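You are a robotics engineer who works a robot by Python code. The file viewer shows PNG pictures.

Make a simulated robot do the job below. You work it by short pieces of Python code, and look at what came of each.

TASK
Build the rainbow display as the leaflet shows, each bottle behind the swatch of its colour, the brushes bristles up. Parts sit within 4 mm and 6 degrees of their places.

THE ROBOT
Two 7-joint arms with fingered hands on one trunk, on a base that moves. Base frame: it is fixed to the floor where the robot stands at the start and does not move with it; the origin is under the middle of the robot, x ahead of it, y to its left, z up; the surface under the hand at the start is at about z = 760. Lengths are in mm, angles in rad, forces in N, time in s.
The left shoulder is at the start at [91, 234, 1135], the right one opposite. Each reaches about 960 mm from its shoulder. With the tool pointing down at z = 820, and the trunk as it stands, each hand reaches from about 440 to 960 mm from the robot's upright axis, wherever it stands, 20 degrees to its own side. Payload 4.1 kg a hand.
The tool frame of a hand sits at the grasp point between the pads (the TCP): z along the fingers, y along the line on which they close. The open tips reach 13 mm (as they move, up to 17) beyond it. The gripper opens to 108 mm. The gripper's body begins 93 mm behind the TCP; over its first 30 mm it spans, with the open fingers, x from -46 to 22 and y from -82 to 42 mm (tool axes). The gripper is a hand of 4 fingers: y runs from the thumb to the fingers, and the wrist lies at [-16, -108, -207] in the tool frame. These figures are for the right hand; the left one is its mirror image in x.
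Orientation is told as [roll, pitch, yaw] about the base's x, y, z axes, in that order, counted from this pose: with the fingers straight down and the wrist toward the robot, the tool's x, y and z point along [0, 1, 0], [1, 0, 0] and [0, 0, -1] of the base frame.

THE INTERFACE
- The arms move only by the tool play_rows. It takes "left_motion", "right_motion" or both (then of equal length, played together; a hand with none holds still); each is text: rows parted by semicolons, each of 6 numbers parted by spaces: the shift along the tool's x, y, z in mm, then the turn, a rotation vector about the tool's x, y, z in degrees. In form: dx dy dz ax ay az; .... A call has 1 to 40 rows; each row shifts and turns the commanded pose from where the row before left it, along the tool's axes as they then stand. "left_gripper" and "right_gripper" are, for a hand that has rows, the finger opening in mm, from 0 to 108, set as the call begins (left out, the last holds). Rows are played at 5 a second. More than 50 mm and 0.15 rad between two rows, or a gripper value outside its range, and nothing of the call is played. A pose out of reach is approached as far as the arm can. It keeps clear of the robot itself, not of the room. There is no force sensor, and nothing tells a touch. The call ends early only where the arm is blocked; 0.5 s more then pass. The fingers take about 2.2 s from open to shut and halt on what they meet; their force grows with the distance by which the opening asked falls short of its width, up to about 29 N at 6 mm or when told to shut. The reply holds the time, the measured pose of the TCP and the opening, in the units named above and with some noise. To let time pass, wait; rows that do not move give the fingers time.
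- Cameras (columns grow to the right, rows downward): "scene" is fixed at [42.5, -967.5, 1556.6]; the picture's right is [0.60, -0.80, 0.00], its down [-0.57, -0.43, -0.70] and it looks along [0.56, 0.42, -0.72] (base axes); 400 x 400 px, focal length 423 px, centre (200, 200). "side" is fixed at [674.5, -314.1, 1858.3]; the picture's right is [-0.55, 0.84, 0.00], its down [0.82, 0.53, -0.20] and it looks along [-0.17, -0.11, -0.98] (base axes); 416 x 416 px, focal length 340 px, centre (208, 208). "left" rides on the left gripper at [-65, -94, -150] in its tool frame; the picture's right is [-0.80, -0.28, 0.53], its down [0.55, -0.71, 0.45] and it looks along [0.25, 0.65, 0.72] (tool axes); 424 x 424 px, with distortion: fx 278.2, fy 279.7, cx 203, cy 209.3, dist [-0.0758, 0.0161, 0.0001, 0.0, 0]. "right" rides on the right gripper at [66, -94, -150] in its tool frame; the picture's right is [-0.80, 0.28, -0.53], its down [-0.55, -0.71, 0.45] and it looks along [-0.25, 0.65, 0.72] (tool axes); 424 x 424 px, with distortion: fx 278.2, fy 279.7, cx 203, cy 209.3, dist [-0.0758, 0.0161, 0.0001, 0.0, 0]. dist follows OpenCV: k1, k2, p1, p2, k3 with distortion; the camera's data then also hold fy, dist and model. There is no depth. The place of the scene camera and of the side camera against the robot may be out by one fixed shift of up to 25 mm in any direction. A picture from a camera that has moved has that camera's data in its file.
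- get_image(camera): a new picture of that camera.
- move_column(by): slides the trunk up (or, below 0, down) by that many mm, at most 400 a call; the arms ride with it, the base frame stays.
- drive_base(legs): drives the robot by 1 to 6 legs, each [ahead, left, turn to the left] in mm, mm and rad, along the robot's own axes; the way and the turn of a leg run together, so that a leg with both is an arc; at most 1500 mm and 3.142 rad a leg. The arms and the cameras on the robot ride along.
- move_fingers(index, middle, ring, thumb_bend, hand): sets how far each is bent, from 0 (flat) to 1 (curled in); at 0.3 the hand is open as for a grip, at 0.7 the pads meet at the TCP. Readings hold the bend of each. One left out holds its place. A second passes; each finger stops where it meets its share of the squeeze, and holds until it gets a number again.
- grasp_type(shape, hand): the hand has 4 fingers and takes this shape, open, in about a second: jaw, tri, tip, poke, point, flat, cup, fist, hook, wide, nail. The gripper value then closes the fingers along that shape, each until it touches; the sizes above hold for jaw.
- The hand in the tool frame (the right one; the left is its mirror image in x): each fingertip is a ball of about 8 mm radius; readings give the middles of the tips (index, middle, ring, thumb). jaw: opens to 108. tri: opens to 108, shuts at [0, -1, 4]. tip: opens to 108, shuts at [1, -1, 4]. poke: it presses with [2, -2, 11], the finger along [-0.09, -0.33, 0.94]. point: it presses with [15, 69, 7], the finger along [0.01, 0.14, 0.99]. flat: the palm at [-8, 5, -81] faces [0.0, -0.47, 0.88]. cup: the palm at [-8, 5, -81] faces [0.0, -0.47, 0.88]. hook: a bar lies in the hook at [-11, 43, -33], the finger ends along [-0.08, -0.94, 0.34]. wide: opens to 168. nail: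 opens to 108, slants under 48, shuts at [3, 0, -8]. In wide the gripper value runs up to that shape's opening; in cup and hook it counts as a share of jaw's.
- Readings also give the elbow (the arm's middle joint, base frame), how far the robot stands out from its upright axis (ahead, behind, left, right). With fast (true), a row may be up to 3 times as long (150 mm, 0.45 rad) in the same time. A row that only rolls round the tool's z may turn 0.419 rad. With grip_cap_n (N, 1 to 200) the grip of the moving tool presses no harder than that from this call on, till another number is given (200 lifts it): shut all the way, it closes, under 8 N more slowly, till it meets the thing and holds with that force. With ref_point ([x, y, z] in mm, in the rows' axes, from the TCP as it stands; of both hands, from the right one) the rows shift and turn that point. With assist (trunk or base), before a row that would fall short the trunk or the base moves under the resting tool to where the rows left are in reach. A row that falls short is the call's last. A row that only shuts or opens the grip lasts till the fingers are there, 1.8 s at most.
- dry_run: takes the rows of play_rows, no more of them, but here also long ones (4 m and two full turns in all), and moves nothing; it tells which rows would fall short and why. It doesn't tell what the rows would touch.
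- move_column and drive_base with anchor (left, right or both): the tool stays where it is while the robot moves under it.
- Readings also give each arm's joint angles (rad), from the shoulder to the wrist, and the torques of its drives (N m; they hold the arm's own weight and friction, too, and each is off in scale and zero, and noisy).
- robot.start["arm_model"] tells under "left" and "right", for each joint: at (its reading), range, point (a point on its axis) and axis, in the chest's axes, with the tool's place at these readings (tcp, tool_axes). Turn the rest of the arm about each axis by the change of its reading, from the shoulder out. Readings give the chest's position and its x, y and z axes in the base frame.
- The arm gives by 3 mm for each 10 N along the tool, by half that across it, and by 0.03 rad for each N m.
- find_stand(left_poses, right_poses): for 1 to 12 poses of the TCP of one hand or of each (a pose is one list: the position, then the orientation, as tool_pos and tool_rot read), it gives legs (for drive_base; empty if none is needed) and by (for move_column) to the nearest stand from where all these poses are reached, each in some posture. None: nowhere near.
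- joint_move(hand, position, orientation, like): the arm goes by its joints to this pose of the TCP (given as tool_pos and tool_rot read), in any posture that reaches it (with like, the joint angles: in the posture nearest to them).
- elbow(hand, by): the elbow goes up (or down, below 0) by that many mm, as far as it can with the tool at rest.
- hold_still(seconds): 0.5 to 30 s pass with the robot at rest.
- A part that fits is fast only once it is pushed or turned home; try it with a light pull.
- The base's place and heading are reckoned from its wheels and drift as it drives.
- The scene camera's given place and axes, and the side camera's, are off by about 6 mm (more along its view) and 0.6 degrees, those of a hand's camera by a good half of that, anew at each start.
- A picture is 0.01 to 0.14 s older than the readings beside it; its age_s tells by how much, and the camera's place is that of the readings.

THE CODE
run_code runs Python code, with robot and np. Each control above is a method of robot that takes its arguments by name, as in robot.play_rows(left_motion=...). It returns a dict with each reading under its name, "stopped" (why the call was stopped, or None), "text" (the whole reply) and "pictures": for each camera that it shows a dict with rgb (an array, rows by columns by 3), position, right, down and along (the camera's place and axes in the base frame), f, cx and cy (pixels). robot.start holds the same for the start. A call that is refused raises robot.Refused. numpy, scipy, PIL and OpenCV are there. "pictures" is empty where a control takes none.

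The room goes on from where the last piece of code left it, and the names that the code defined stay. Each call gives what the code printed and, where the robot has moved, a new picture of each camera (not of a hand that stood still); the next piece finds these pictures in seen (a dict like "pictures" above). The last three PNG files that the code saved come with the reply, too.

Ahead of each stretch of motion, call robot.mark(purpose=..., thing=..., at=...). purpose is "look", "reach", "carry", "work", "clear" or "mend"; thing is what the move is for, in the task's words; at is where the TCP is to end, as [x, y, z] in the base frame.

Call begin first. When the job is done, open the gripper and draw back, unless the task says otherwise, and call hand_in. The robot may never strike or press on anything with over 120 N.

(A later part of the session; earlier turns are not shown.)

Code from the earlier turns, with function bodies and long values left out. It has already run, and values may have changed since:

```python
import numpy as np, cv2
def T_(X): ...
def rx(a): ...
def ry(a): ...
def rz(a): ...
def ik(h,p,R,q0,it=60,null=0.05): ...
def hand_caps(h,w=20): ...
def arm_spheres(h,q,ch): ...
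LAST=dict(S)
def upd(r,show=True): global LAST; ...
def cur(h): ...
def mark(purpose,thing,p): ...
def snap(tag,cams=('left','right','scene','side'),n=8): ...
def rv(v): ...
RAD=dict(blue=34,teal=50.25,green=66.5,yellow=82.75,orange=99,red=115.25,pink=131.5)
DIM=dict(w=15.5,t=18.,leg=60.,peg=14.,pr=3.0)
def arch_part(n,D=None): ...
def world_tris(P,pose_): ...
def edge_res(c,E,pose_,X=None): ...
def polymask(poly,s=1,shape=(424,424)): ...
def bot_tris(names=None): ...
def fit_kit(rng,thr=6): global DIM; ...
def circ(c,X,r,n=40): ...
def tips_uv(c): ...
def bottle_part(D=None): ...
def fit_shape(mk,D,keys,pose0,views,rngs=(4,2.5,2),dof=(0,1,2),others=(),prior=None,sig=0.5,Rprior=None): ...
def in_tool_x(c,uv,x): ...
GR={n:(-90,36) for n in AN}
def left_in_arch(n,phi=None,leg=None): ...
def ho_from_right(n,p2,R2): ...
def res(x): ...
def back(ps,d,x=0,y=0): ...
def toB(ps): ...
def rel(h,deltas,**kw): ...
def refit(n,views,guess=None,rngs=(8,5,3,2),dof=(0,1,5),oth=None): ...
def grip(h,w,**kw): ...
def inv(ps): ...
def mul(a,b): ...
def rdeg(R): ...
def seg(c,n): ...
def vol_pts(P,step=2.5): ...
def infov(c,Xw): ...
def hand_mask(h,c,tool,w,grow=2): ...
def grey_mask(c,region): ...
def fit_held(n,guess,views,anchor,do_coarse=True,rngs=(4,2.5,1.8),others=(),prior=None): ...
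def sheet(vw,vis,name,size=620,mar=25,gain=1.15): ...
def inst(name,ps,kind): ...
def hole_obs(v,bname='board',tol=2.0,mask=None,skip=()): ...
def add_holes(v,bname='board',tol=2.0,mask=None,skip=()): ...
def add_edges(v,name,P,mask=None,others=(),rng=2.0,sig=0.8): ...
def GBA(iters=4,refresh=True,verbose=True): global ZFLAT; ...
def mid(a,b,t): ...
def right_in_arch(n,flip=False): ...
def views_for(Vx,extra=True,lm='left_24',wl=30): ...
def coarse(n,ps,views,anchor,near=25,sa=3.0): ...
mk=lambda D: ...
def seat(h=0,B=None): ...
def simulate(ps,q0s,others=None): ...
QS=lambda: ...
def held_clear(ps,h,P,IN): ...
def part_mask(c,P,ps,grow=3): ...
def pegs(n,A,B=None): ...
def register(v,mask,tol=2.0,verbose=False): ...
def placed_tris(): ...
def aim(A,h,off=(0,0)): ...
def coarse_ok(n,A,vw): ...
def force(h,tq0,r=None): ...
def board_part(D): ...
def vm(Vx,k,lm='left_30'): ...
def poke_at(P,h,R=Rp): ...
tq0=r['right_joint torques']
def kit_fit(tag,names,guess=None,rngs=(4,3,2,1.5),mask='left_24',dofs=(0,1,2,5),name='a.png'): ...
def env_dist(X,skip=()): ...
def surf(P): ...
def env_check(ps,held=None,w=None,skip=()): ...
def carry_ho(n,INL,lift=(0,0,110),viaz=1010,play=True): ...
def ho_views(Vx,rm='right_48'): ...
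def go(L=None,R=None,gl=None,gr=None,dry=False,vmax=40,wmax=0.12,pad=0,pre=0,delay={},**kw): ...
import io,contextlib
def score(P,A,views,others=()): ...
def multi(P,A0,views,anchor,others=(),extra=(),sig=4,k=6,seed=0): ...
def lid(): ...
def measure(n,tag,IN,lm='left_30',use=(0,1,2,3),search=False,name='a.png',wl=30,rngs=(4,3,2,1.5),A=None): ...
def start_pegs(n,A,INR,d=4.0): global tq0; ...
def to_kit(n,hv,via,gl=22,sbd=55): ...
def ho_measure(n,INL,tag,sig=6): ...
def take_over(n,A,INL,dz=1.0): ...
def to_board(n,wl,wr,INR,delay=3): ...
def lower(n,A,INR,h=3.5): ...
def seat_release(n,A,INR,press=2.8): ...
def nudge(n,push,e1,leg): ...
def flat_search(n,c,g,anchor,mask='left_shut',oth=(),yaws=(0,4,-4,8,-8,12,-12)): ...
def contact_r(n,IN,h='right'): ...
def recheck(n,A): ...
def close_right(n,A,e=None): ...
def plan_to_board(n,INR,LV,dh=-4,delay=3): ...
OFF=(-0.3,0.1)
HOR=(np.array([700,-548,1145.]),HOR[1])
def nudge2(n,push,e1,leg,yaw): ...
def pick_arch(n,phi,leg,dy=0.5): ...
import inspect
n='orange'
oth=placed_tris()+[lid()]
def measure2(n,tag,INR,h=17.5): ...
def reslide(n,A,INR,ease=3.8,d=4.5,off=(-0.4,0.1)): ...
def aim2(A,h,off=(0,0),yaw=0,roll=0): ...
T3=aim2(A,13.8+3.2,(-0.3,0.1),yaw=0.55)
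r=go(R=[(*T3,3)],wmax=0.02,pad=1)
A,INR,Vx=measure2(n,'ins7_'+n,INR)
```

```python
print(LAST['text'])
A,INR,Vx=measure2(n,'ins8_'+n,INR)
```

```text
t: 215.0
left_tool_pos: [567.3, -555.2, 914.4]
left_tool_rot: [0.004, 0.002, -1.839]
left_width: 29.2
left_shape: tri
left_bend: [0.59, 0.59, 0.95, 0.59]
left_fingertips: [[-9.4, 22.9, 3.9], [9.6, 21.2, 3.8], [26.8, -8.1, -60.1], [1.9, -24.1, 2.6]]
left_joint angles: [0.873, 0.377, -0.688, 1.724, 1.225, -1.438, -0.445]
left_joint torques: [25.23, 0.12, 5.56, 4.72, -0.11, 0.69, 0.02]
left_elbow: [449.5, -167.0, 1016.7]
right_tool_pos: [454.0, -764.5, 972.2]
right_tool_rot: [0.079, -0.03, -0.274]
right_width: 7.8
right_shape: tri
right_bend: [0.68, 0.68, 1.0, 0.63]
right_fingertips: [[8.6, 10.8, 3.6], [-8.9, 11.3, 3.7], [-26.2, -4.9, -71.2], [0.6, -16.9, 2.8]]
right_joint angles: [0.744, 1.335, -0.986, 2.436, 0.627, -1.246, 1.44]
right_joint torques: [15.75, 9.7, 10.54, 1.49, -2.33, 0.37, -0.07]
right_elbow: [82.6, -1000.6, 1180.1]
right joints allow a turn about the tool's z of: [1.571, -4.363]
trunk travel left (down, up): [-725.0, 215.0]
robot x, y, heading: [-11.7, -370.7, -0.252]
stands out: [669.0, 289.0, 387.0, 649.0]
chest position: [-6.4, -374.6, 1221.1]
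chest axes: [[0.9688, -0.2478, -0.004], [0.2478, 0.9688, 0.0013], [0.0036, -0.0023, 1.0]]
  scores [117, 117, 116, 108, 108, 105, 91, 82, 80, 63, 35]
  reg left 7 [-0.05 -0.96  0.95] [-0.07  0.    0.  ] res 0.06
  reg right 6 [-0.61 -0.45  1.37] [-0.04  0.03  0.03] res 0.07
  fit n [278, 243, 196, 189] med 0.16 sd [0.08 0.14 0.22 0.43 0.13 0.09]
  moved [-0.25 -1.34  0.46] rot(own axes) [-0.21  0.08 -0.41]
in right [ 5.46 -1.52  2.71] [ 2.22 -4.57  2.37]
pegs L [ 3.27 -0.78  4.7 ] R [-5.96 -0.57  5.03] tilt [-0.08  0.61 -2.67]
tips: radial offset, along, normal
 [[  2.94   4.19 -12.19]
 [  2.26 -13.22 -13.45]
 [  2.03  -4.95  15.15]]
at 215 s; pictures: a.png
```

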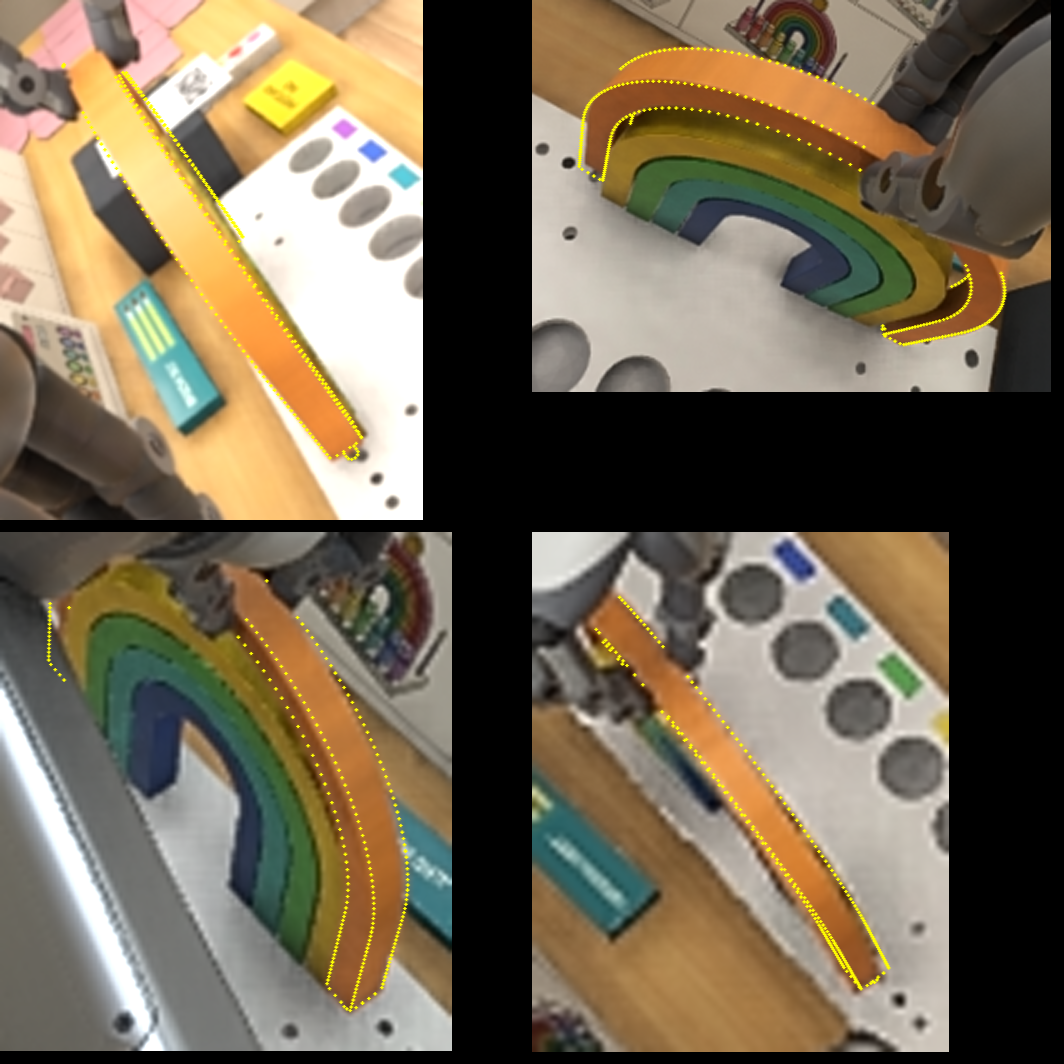

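```python
def search(n,A0,vw,oth,yaws=(-4,-2,0,2,4),dus=(-2.5,0,2.5),tls=(0,)):
    P=arch_part(n); a=np.array([RAD[n],0,0.]); ap=A0[0]+A0[1]@a; out=[]
    for yw in yaws:
      for du in dus:
        for tl in tls:
          R=rz(yw)@ry(tl)@A0[1]; g=(ap+[du,0,0]-R@a,R)
          with contextlib.redirect_stdout(io.StringIO()):
            try: ps,_,_=fit_shape(lambda D:P,{},[],g,vw,rngs=(6,4,3,2),dof=range(6),others=oth,prior=lambda p:(p[0]+p[1]@a-ap)/5)
            except Exception: continue
          out.append((score(P,ps,vw,oth),ps))
    out.sort(key=lambda t:-t[0]); print('  scores',[round(s) for s,_ in out]); return out[0][1]
Vx=snap('ins9_'+n); vw=views_for(Vx,lm='left_30',wl=30)
A1=search(n,A,vw[:2],oth)
A,INR,Vx=measure(n,'ins10_'+n,INR,A=A1); contact_r(n,INR)
```

```text
scores [119, 117, 117, 115, 115, 110, 109, 108, 108, 105, 95, 81, 80, 80, 42]
  reg left 7 [-0.05 -0.96  0.95] [-0.07  0.    0.  ] res 0.07
  reg right 6 [-0.61 -0.45  1.37] [-0.04  0.03  0.03] res 0.07
  fit n [277, 244, 196, 184] med 0.15 sd [0.08 0.14 0.22 0.36 0.13 0.09]
  moved [-0.26 -2.03  0.43] rot(own axes) [-0.22  0.11 -0.77]
in right [ 5.51 -1.5   2.73] [ 2.24 -4.6   2.36]
pegs L [ 3.21 -0.81  4.64] R [-5.98 -0.6   5.06] tilt [-0.11  0.62 -2.66]
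tips: radial offset, along, normal
 [[  2.96   4.14 -12.18]
 [  2.28 -13.27 -13.44]
 [  2.04  -4.99  15.16]]
at 215 s; pictures: a.png
```

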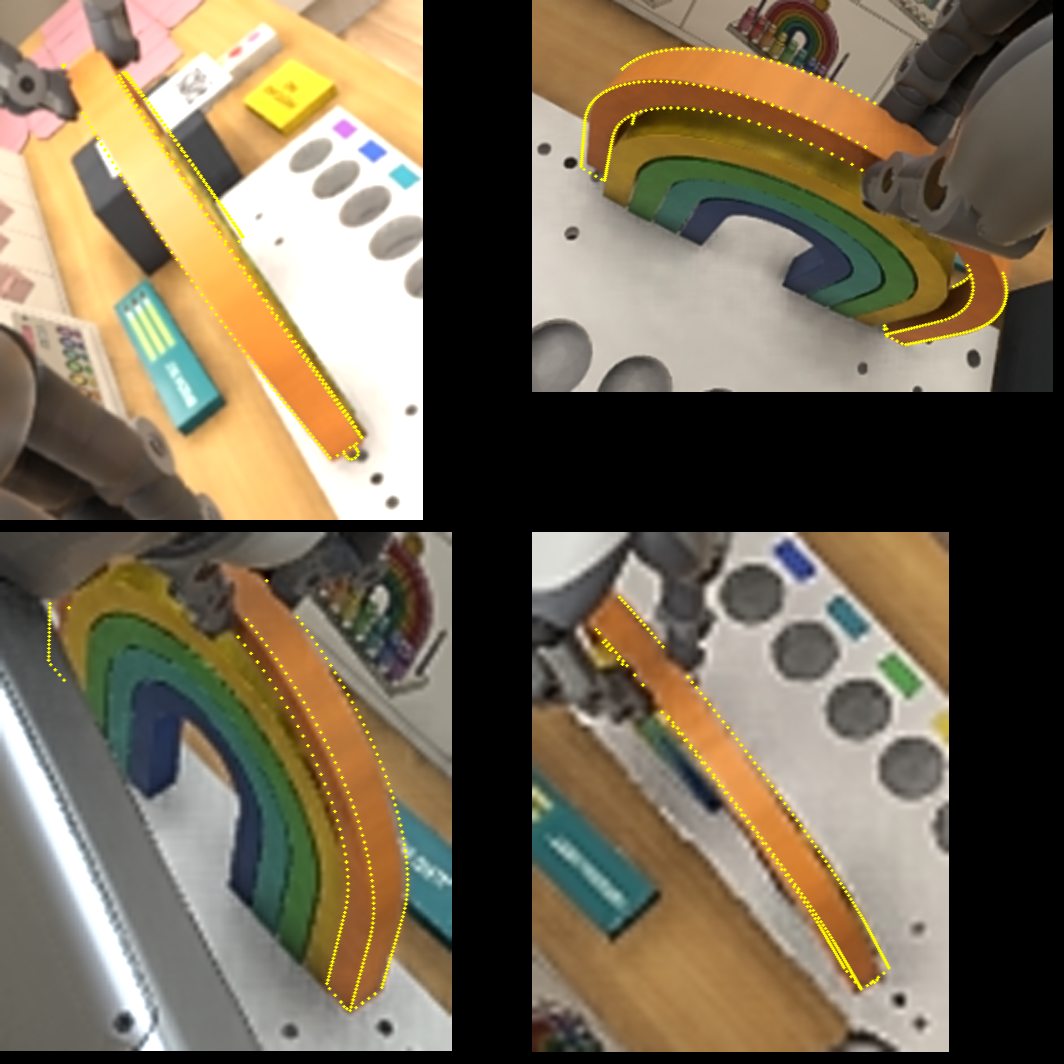

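```python
print({k:Vx[k].get('age_s') for k in Vx})
r=upd(robot.hold_still(seconds=0.6)); print(r['right_fingertips'],r['right_bend'],r['right_width'])
Vx=snap('ins11_'+n); vw=views_for(Vx,lm='left_30',wl=30)
A1=search(n,A,vw[:2],oth,yaws=(-6,-4,-2,0,2),dus=(-2,0,2))
A,INR,Vx=measure(n,'ins12_'+n,INR,A=A1); contact_r(n,INR)
```

```text
{'left': 0.069, 'right': 0.092, 'scene': 0.096, 'side': 0.097}
[[10.0, 8.4, 4.7], [-8.9, 11.3, 3.7], [-26.2, -4.9, -71.2], [-0.7, -17.4, 2.7]] [0.69, 0.68, 1.0, 0.63] 7.8
  scores [51, 50, 48, 46, 45, 44, 43, 41, 40, 39, 38, 38, 37, 35, 34]
  reg left 7 [-0.01 -0.9   1.  ] [-0.07  0.   -0.02] res 0.07
  reg right 5 [-0.68 -0.49  1.36] [-0.03  0.03  0.01] res 0.11
  fit n [184, 112, 120, 176] med 0.15 sd [0.12 0.2  0.32 0.5  0.23 0.14]
  moved [ 0.45 -2.01  0.54] rot(own axes) [-0.07  0.38 -0.51]
in right [-14.59   2.57   2.94] [4.72 6.16 6.59]
pegs L [ 8.28 10.25 24.33] R [-15.64  15.01 -11.6 ] tilt [10.68  3.25 -6.68]
tips: radial offset, along, normal
 [[ 2.17 25.3  -3.22]
 [ 2.52  7.08 -8.08]
 [ 0.88 11.87 21.33]]
at 216 s; pictures: scene, side, a.png
```

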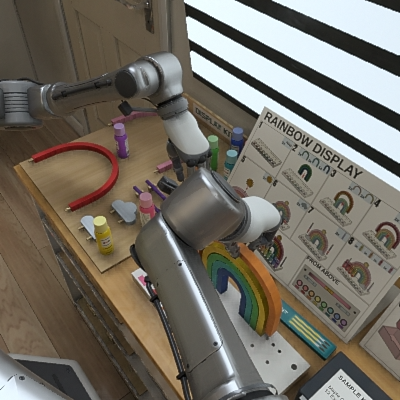

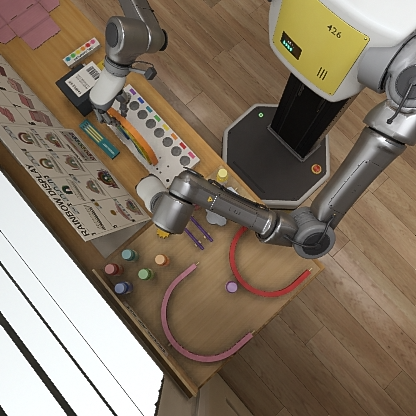

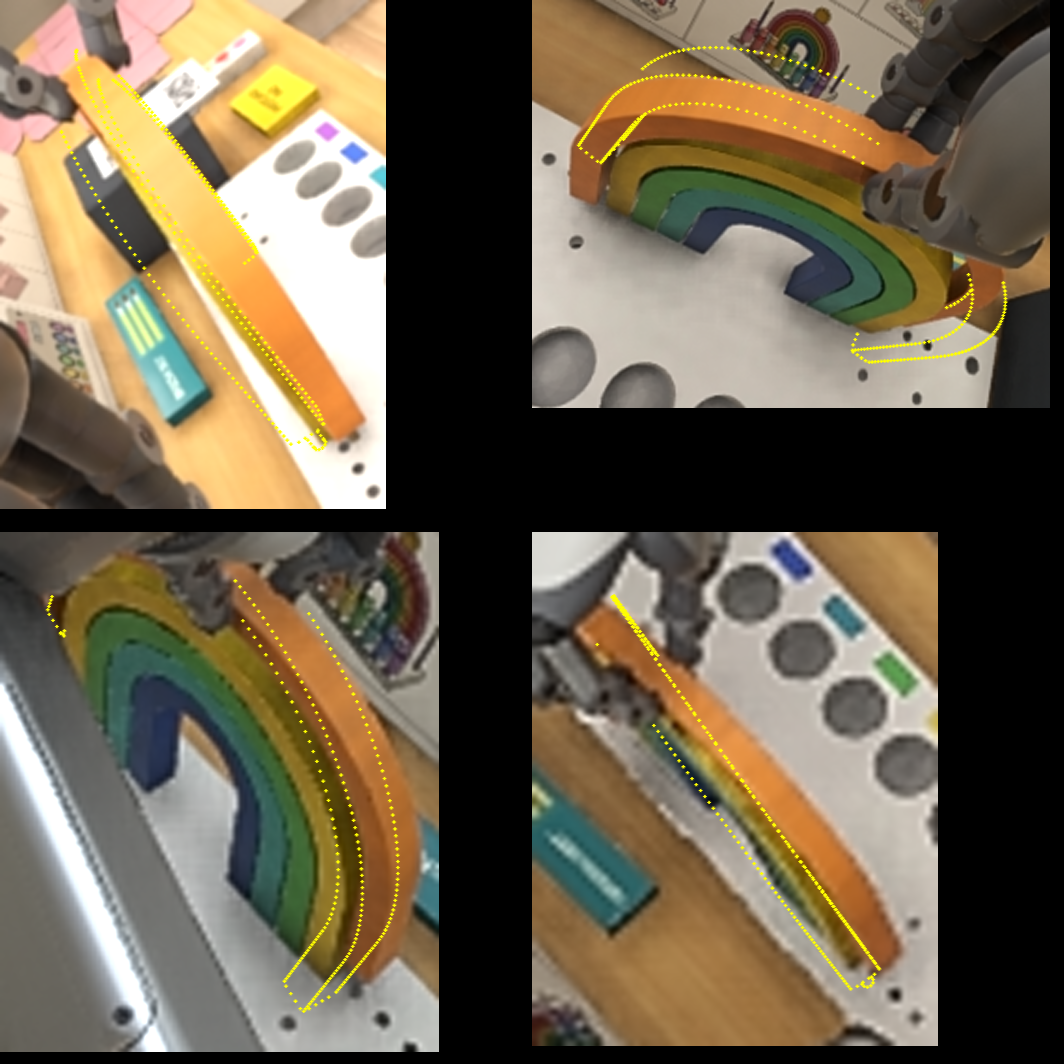

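```python
S=seat(13.8+3.5); S=(S[0]+[0,0,0],S[1])
A1=search(n,S,vw[:2],oth,yaws=(3,5,7,9),dus=(-2,0,2),tls=(-1.5,0))
A,INR,Vx=measure(n,'ins13_'+n,INR,A=A1); contact_r(n,INR)
```

```text
scores [147, 147, 147, 147, 147, 147, 147, 147, 147, 147, 147, 147, 146, 146, 146, 146, 146, 146, 146, 146, 145, 71, 71, 32]
  reg left 7 [-0.01 -0.9   1.  ] [-0.07  0.   -0.02] res 0.07
  reg right 7 [-0.71 -0.52  1.39] [-0.03  0.03  0.  ] res 0.06
  fit n [252, 239, 211, 229] med 0.06 sd [0.09 0.1  0.19 0.4  0.12 0.1 ]
  moved [-0.29 -1.04  0.68] rot(own axes) [-0.12  0.05 -0.23]
in right [ 6.61 -2.45  4.32] [ 1.56 -3.87 -4.62]
pegs L [-6.87  1.72  4.04] R [7.83 2.27 2.44] tilt [ 0.48 -0.31  4.25]
tips: radial offset, along, normal
 [[  3.16   3.01 -11.09]
 [  4.15 -16.08 -12.45]
 [  3.9   -5.66  15.52]]
at 216 s; pictures: a.png
```

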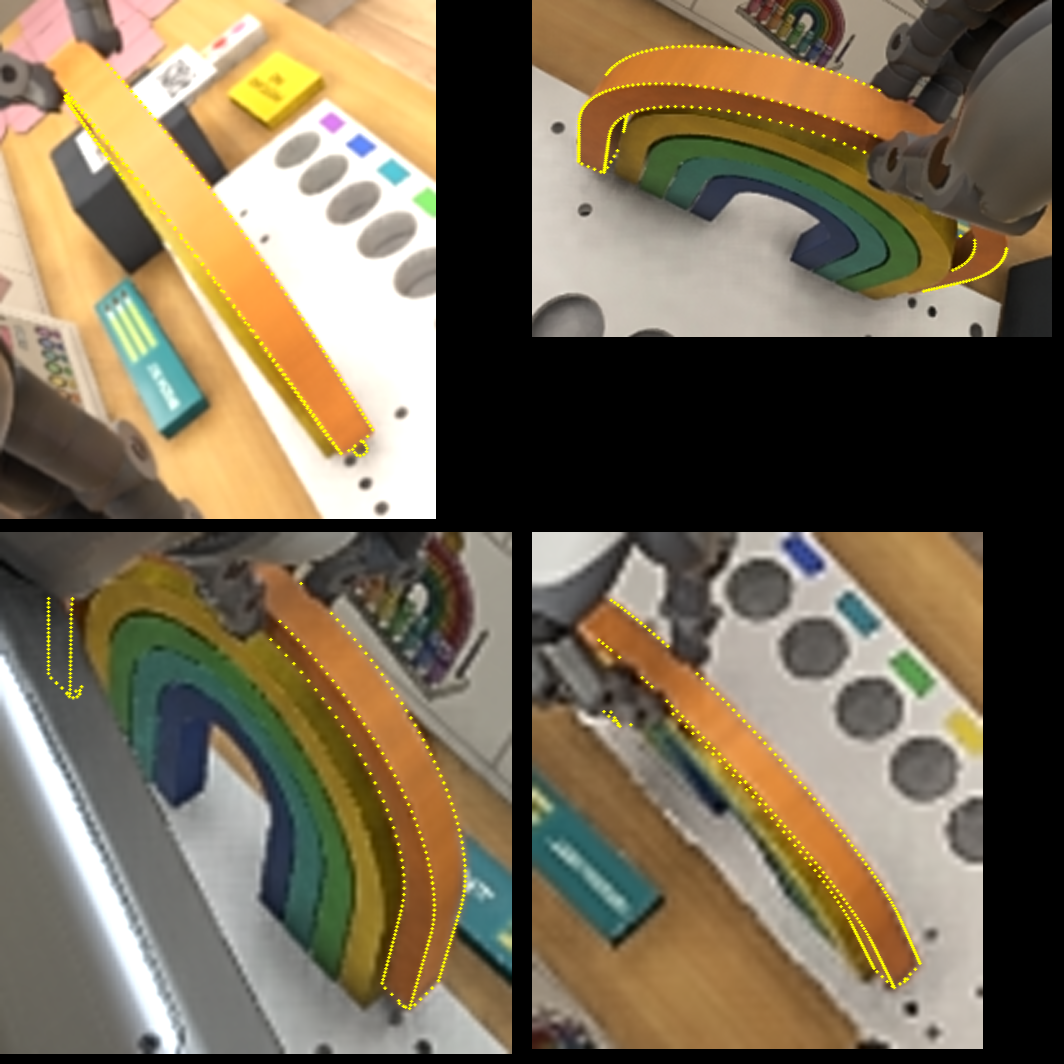

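```python
T3=aim2(A,13.8+2.8,(-0.3,0.0),yaw=-0.3)
r=go(R=[(*T3,6)],wmax=0.03,pad=1); print(r['right_fingertips'],force('right',tq0))
Vx=snap('ins14_'+n); vw=views_for(Vx,lm='left_30',wl=30)
A1=search(n,seat(13.8+2.8),vw[:2],oth,yaws=(-2,0,2),dus=(-1.5,1.5))
A,INR,Vx=measure(n,'ins15_'+n,INR,A=A1); contact_r(n,INR)
```

```text
right at [ 633.52 -622.95  972.13] err [-1.6   0.3   1.24] rot err [0.   0.08 0.38] w 7.8 q [ 45.  76. -58. 140.  36. -76.  87.] t 217.3
[[10.0, 8.4, 4.7], [-8.9, 11.3, 3.7], [-26.2, -4.9, -71.2], [-0.7, -17.4, 2.7]] [-0.68 -0.33  0.87]
  scores [132, 132, 132, 132, 132, 114]
  reg left 7 [-0.   -0.96  0.78] [-0.06  0.    0.  ] res 0.06
  reg right 6 [ 0.43 -1.36  0.87] [-0.03 -0.01 -0.03] res 0.09
  fit n [142, 254, 226, 241] med 0.06 sd [0.09 0.1  0.21 0.43 0.11 0.09]
  moved [ 0.24 -0.84  1.26] rot(own axes) [0.08 0.01 0.3 ]
in right [ 7.4  -2.6   4.21] [ 1.4  -3.28 -4.94]
pegs L [-1.04  1.96  4.67] R [0.25 1.97 2.68] tilt [ 0.58 -0.15  0.37]
tips: radial offset, along, normal
 [[  2.93   2.16 -11.19]
 [  4.27 -16.95 -12.44]
 [  3.91  -6.36  15.47]]
at 217 s; pictures: scene, right, side, a.png
```

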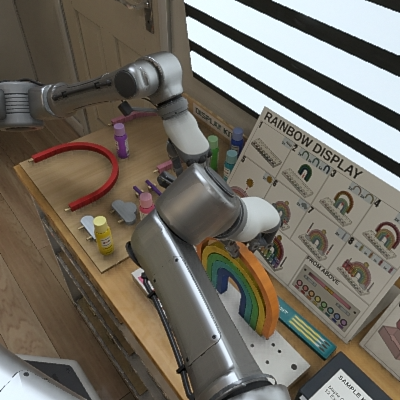

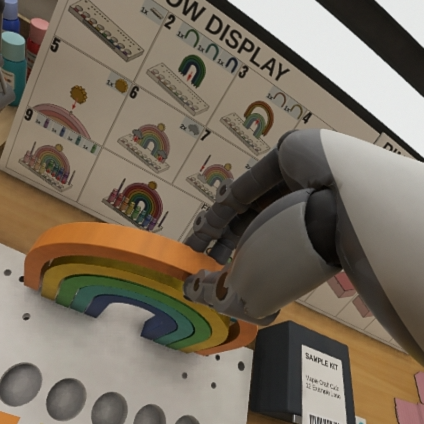

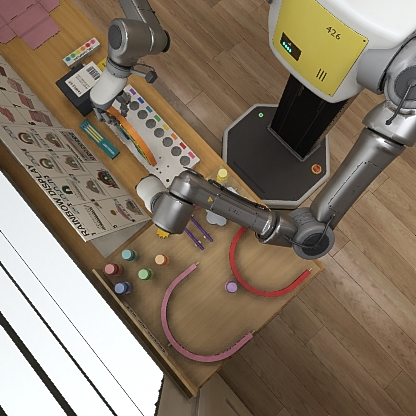

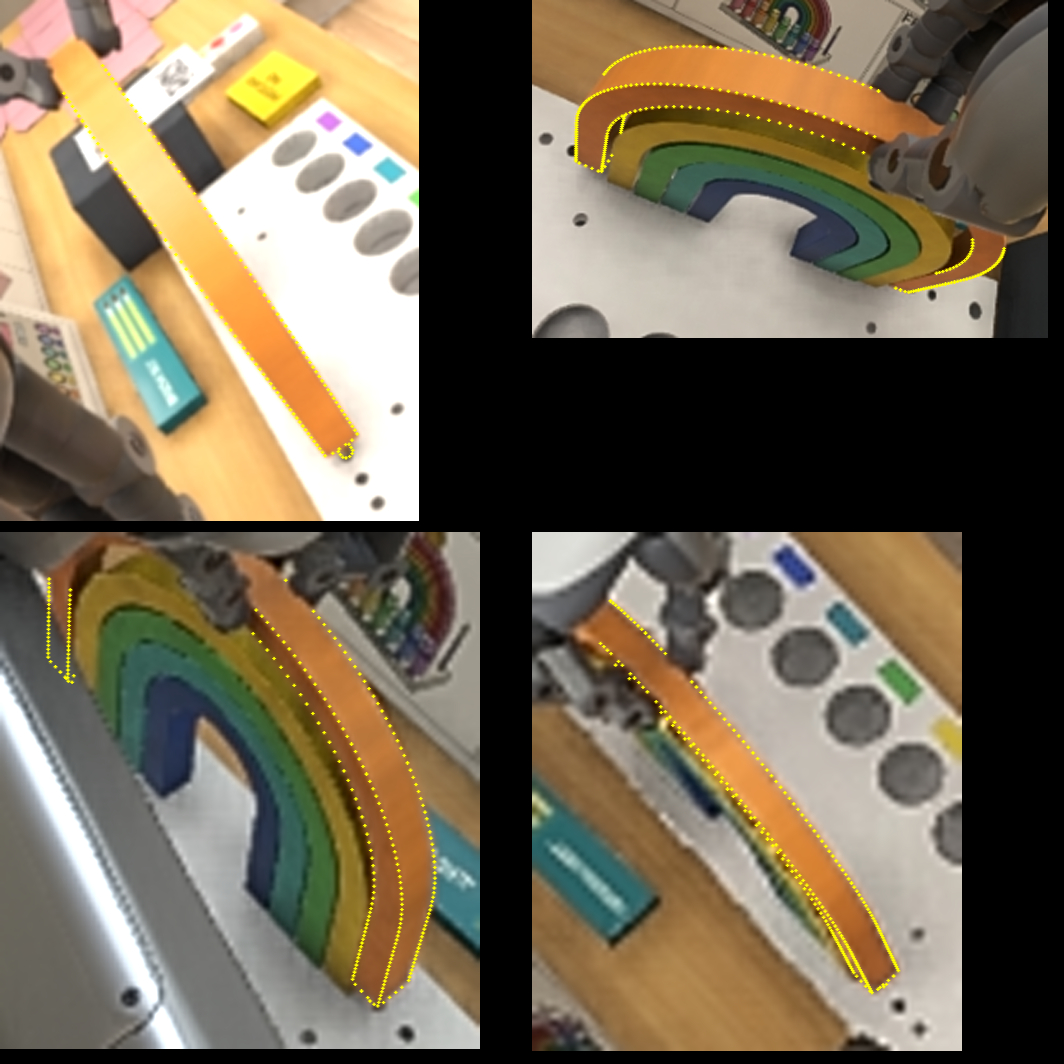

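```python
T3=aim2(A,13.8+2.6,(-0.3,0.1),yaw=0.15)
r=go(R=[(*T3,6)],wmax=0.03,pad=1); print(r['right_fingertips'],force('right',tq0))
Vx=snap('ins16_'+n); vw=views_for(Vx,lm='left_30',wl=30)
A1=search(n,seat(13.8+2.6),vw[:2],oth,yaws=(-1.5,0,1.5),dus=(-1.5,1.5))
A,INR,Vx=measure(n,'ins17_'+n,INR,A=A1)
o=np.array(pegs(n,A)); 
if np.abs(o[:,:2]-[-0.3,0.1]).max()<0.9:
    T2=aim2(A,13.8-4,OFF,yaw=0.15); T1=aim2(A,13.8+1.5,OFF,yaw=0.15); mark('work',n+' arch',aim(A,1,OFF)[0])
    r=go(R=[(*T1,3),(*T2,3)],wmax=0.015,pad=1); print(r['right_fingertips'],force('right',tq0))
    A,INR,Vx=measure(n,'ins18_'+n,INR)
```

```text
right at [ 633.83 -624.85  969.36] err [-0.23 -1.84 -1.76] rot err [-0.1  -0.2  -0.22] w 8.1 q [ 45.  75. -58. 140.  36. -77.  87.] t 218.2
[[10.0, 8.4, 4.7], [-11.8, 10.8, 4.1], [-26.2, -4.9, -71.2], [-0.7, -17.4, 2.7]] [ 0.27 -0.75  0.41]
  scores [160, 160, 160, 159, 159, 69]
  reg left 7 [-0.03 -0.96  0.85] [-0.07  0.    0.01] res 0.05
  reg right 4 [0.4  0.64 2.16] [ 0.03 -0.01 -0.08] res 0.1
  fit n [252, 269, 234, 212] med 0.07 sd [0.07 0.11 0.22 0.51 0.11 0.08]
  moved [0.18 0.82 2.57] rot(own axes) [-0.    0.    0.02]
in right [ 7.64 -2.76  3.76] [ 1.54 -3.24 -4.55]
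pegs L [0.42 0.54 2.61] R [-1.36  0.55  2.54] tilt [ 0.02 -0.06 -0.51]
pegs L [0.42 0.54 2.61] R [-1.36  0.55  2.54] tilt [ 0.02 -0.06 -0.51]
at 218 s; pictures: scene, side, a.png
```

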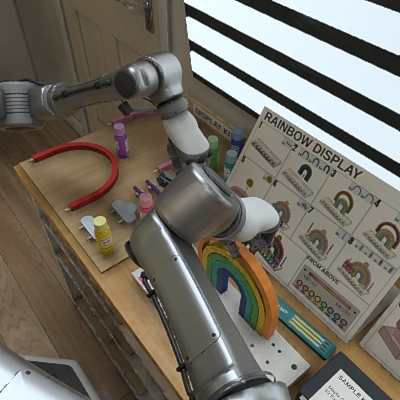

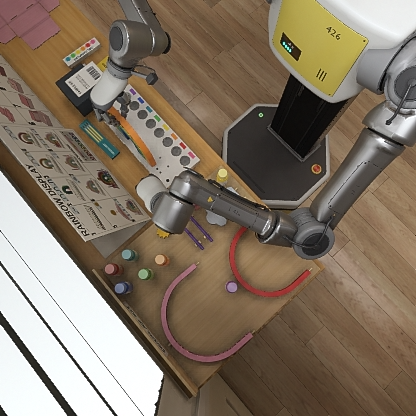

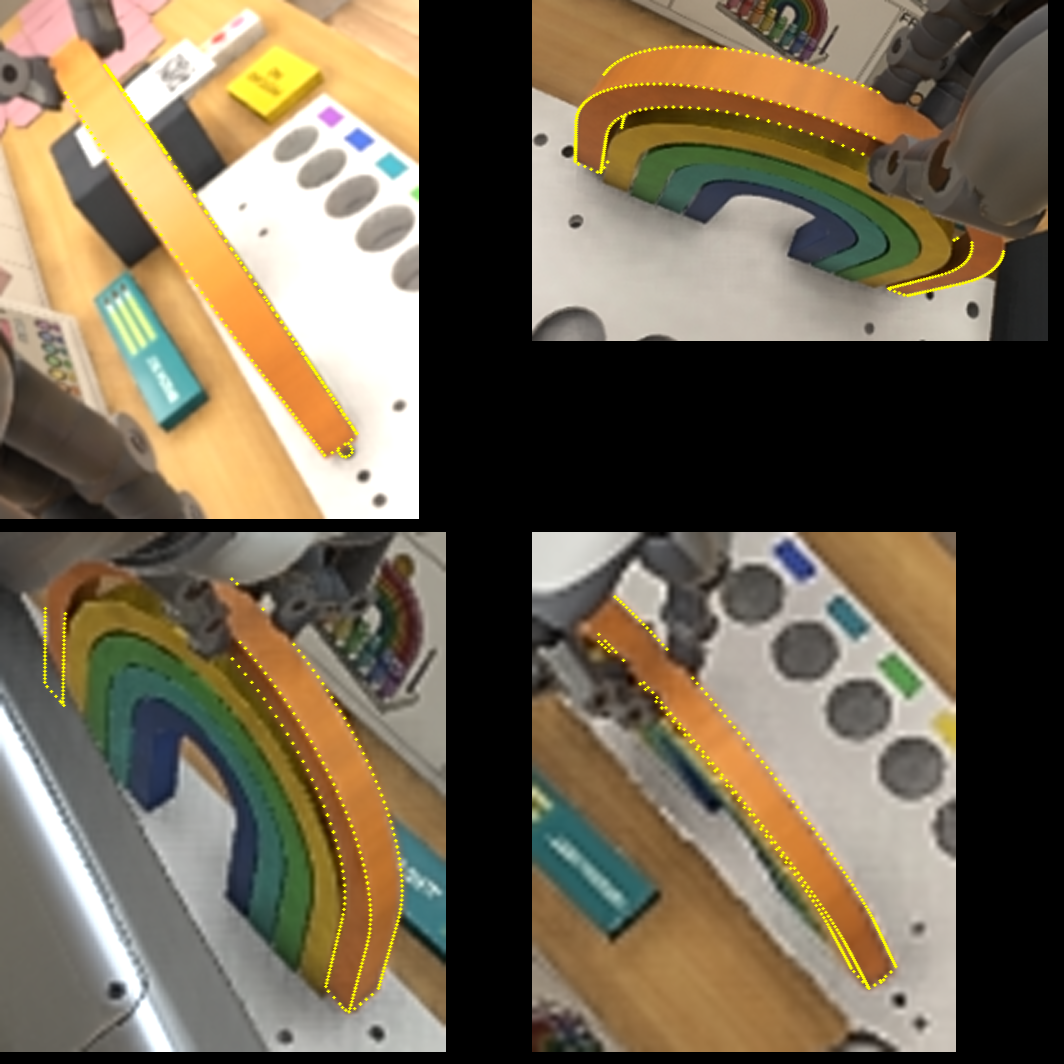

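```python
T1=aim2(A,13.8+2.2,(-0.35,0.1),yaw=0.25); T2=aim2(A,13.8-3.5,(-0.35,0.1),yaw=0.3); mark('work',n+' arch',aim(A,1,OFF)[0])
r=go(R=[(*T1,3),(*T2,3)],wmax=0.03,pad=1); print(r['right_fingertips'],force('right',tq0))
Vx=snap('ins19_'+n); vw=views_for(Vx,lm='left_30',wl=30)
A1=search(n,seat(13.8-1),vw[:2],oth,yaws=(-1.5,0,1.5),dus=(-1.5,1.5))
A,INR,Vx=measure(n,'ins20_'+n,INR,A=A1)
```

```text
right at [ 633.81 -623.5   965.81] err [-0.44  1.71  2.52] rot err [0.03 0.15 0.16] w 8.1 q [ 44.  75. -59. 140.  35. -76.  86.] t 219.7
[[10.0, 8.4, 4.7], [-11.8, 10.8, 4.1], [-26.2, -4.9, -71.2], [-0.7, -17.4, 2.7]] [ 0.36 -0.11 -0.44]
  scores [131, 130, 130, 130, 130, 130]
  reg left 7 [-0.07 -1.04  0.92] [-0.06  0.    0.01] res 0.06
  reg right 5 [ 0.67 -0.57  0.03] [-0.01 -0.01 -0.05] res 0.1
  fit n [137, 247, 230, 236] med 0.05 sd [0.09 0.1  0.2  0.45 0.12 0.09]
  moved [ 0.28 -0.05  0.88] rot(own axes) [ 0.16 -0.03  0.27]
in right [ 7.03 -2.66  3.99] [ 1.32 -3.06 -4.36]
pegs L [-0.77  0.49 -3.1 ] R [ 0.25  0.49 -3.66] tilt [ 0.16 -0.07  0.3 ]
at 220 s; pictures: scene, right, side, a.png
```

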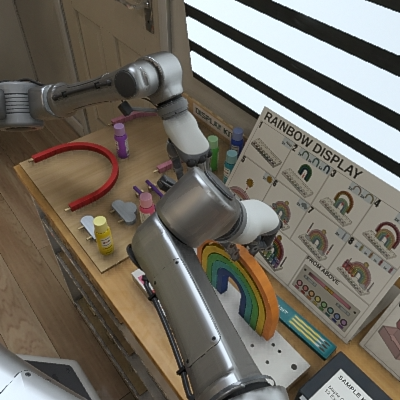

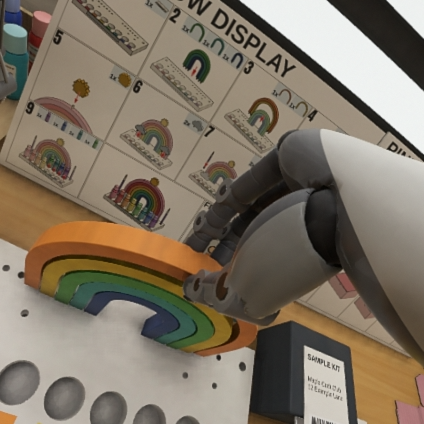

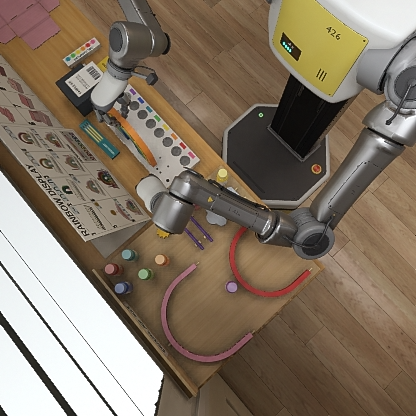

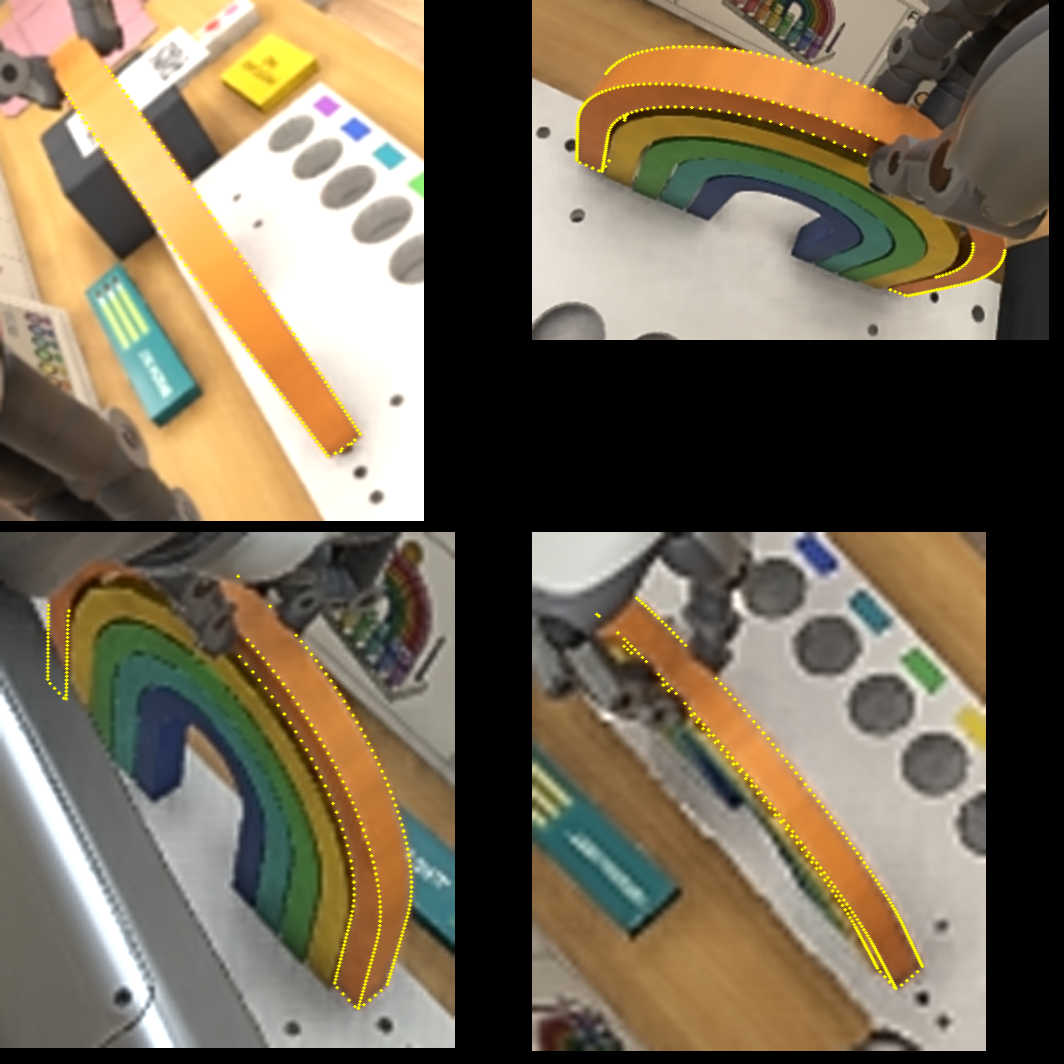

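```python
A=seat_release(n,A,INR)
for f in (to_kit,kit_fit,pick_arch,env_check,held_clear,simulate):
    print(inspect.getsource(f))
print(GR, HOR)
```

```text
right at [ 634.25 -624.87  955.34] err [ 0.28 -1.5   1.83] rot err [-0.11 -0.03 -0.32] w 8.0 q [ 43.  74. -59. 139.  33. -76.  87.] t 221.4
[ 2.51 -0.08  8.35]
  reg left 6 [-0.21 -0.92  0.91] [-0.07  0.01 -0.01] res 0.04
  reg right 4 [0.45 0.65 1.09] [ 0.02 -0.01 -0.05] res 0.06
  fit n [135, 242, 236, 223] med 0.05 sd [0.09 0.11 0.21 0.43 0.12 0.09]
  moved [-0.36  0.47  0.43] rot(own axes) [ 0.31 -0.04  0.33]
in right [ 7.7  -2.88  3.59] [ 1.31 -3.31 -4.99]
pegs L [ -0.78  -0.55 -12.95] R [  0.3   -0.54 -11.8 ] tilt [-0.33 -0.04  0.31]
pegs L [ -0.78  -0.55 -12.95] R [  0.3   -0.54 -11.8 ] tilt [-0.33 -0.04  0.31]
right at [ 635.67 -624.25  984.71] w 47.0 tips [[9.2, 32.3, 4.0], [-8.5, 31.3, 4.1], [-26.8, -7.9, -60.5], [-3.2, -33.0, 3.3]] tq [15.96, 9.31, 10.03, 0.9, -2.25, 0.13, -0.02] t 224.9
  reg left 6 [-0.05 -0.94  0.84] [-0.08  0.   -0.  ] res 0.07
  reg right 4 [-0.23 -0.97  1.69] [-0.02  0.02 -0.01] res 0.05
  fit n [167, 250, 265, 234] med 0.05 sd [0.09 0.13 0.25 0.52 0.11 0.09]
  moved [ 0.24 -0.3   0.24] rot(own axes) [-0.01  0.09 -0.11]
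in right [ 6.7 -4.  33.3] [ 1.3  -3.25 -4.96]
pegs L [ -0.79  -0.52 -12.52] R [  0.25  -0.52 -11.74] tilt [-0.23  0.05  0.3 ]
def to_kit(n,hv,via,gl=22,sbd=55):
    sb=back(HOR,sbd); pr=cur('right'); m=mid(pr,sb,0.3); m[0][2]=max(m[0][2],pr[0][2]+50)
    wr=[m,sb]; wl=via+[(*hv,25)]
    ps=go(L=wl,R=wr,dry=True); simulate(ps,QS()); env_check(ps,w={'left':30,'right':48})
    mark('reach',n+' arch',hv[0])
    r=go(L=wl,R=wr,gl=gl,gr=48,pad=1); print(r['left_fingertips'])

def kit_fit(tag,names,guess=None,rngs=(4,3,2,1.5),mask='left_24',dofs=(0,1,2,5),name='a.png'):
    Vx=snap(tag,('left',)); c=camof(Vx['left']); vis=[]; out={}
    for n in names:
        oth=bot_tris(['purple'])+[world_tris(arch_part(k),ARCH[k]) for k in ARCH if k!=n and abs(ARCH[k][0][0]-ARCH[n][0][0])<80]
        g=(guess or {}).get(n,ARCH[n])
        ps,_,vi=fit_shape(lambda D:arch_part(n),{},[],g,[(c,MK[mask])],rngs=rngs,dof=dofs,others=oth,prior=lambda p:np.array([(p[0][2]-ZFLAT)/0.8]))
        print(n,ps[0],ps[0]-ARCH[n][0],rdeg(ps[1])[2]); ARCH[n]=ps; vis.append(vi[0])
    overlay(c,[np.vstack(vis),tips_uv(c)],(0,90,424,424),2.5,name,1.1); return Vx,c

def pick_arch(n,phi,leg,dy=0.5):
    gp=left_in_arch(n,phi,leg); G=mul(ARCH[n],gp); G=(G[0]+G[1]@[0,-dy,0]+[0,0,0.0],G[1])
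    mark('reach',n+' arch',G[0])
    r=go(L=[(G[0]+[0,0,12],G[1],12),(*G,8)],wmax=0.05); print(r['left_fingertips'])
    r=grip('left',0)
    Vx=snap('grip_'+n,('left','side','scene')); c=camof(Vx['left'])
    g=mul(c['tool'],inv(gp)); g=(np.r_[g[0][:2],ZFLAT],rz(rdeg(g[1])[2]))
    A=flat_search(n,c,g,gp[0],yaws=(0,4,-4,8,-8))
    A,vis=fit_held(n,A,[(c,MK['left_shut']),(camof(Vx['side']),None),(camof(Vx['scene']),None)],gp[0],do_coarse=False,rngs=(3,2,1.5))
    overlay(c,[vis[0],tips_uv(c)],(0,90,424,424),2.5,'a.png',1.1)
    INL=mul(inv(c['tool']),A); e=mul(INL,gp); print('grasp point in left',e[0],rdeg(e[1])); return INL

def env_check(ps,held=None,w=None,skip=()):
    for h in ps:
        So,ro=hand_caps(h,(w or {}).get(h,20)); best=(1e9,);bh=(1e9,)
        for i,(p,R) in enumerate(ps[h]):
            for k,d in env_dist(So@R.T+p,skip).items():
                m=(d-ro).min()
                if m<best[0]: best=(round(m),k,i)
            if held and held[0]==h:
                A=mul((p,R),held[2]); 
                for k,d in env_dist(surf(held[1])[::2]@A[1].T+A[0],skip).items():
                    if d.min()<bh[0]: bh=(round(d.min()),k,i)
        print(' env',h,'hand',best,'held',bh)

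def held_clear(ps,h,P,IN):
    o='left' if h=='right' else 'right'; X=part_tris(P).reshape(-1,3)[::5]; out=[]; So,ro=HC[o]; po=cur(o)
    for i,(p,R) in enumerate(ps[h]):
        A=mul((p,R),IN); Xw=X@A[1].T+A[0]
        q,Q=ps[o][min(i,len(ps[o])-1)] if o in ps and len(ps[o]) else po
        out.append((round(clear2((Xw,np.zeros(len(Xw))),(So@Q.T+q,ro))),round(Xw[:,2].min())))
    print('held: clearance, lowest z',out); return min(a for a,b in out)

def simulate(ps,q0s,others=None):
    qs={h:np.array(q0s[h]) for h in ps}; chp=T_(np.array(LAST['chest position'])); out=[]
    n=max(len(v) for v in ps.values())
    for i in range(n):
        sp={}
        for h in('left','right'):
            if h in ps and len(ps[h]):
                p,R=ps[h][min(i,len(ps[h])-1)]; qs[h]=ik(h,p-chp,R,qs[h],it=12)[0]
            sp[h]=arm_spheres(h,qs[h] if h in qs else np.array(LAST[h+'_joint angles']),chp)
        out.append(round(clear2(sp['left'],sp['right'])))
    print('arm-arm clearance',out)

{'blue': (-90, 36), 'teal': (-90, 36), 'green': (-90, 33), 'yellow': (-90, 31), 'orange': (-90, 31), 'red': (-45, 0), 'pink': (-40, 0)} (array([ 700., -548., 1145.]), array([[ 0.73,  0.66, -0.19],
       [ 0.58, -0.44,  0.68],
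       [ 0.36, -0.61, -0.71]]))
at 225 s; pictures: scene, right, side, a.png
```

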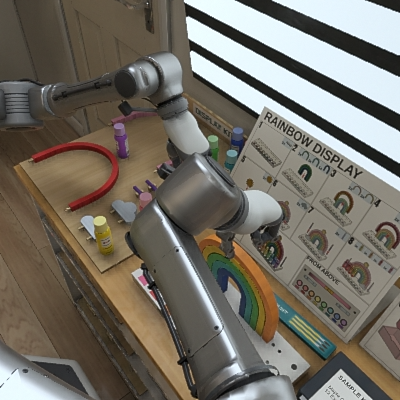

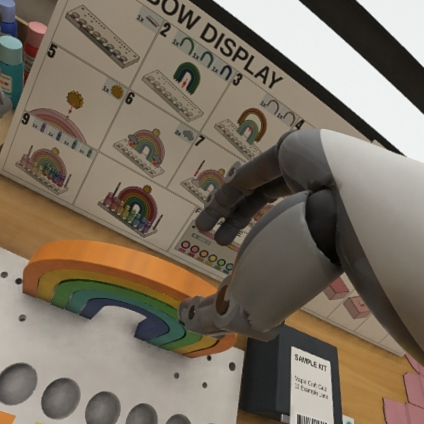

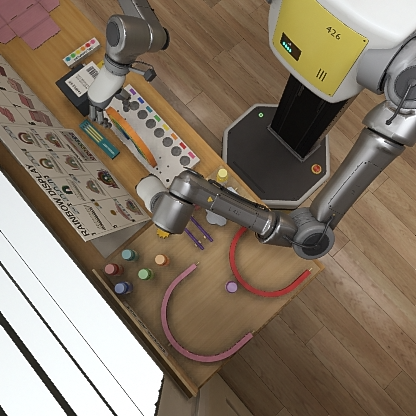

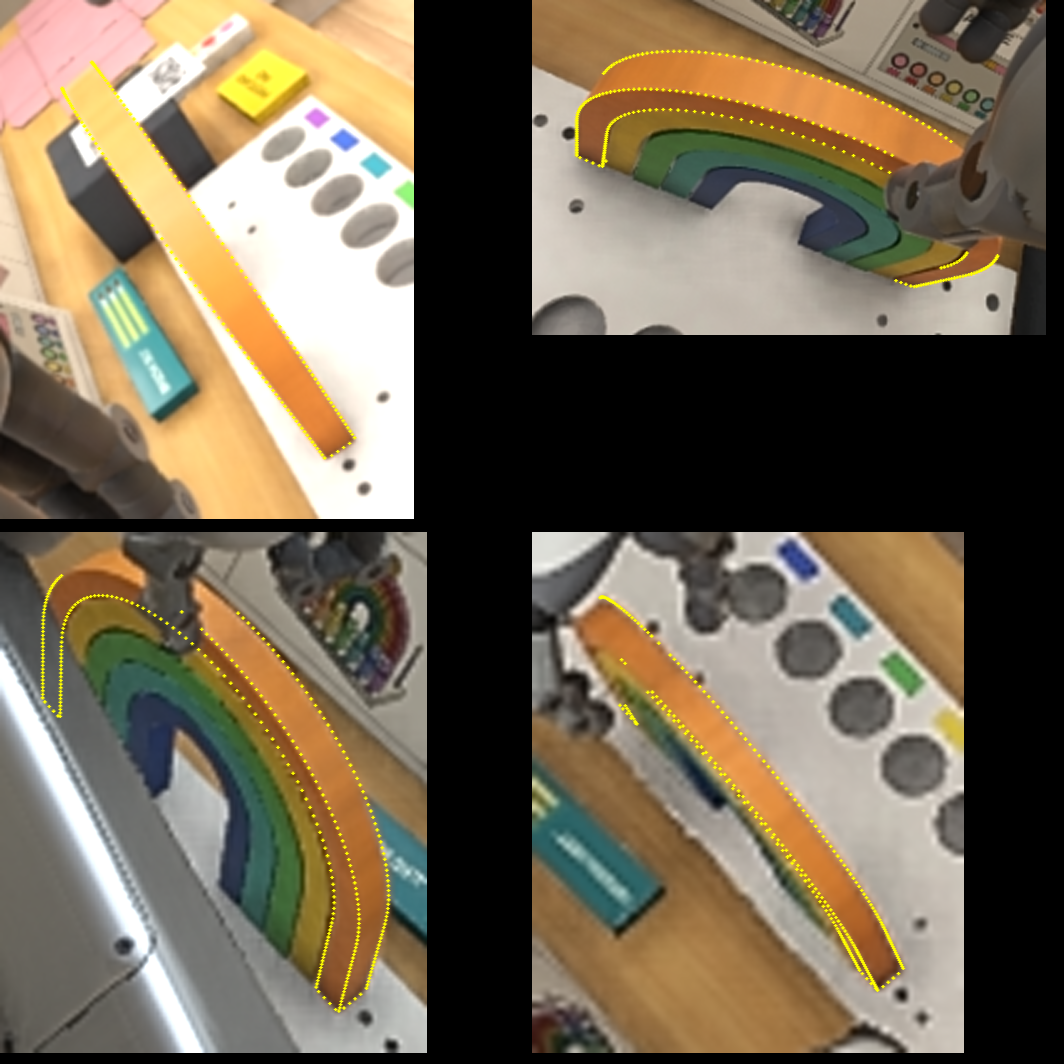

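```python
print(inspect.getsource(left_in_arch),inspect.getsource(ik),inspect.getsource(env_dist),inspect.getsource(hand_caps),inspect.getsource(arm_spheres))
chp=T_(np.array(LAST['chest position'])); print(chp,QS())
def ikq(h,P,q0=None,ch=None,it=60):
    q0=QS()[h] if q0 is None else q0
    return ik(h,P[0]-(chp if ch is None else ch),P[1],np.array(q0),it=it)
print(ikq('left',cur('left')))
HOR0=HOR
```

```text
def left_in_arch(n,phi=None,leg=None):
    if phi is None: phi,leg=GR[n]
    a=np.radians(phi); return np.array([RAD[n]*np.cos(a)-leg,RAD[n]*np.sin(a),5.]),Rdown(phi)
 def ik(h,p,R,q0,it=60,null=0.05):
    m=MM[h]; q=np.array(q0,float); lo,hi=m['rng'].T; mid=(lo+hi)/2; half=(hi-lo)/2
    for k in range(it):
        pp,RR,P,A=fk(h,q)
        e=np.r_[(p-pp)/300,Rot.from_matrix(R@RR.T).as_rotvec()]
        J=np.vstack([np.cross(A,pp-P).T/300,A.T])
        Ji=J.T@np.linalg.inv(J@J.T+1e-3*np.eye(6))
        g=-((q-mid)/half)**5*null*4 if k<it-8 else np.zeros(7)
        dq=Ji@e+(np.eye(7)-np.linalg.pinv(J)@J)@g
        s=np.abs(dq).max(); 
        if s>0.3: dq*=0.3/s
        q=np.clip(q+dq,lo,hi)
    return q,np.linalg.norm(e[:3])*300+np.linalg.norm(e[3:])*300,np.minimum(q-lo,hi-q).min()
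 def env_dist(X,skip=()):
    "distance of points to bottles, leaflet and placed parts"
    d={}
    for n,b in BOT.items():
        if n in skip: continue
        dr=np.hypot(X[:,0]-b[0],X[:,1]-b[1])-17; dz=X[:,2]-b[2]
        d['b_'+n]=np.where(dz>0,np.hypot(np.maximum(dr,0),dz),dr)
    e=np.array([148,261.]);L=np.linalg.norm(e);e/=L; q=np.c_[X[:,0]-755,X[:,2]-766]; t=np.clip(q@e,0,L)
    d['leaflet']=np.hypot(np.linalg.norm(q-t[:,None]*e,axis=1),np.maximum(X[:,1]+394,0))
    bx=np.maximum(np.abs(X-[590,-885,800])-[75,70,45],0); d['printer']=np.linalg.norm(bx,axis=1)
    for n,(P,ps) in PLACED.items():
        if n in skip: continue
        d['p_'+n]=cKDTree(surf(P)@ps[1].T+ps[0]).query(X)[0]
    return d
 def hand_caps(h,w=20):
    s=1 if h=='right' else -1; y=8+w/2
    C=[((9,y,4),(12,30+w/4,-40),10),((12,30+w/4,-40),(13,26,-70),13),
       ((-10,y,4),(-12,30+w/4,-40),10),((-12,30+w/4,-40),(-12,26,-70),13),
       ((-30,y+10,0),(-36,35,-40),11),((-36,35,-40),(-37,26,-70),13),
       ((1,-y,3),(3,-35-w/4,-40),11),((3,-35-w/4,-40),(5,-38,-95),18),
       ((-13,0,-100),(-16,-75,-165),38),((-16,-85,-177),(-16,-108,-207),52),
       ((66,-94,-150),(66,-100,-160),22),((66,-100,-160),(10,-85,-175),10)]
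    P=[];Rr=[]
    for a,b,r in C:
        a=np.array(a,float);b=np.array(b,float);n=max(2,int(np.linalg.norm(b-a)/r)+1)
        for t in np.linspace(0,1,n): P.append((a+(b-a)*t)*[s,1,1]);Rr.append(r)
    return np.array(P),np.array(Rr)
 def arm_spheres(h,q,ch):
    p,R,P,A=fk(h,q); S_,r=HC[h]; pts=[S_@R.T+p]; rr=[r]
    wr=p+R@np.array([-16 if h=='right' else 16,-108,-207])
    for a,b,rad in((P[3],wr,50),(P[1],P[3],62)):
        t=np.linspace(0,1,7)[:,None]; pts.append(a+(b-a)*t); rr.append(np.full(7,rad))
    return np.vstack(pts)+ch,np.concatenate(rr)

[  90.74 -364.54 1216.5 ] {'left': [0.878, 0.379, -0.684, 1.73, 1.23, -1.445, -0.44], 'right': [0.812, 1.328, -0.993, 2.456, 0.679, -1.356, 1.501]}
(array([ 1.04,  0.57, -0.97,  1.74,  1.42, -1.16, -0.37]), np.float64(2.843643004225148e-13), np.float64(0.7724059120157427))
at 225 s; pictures: none, as the robot has not moved
```

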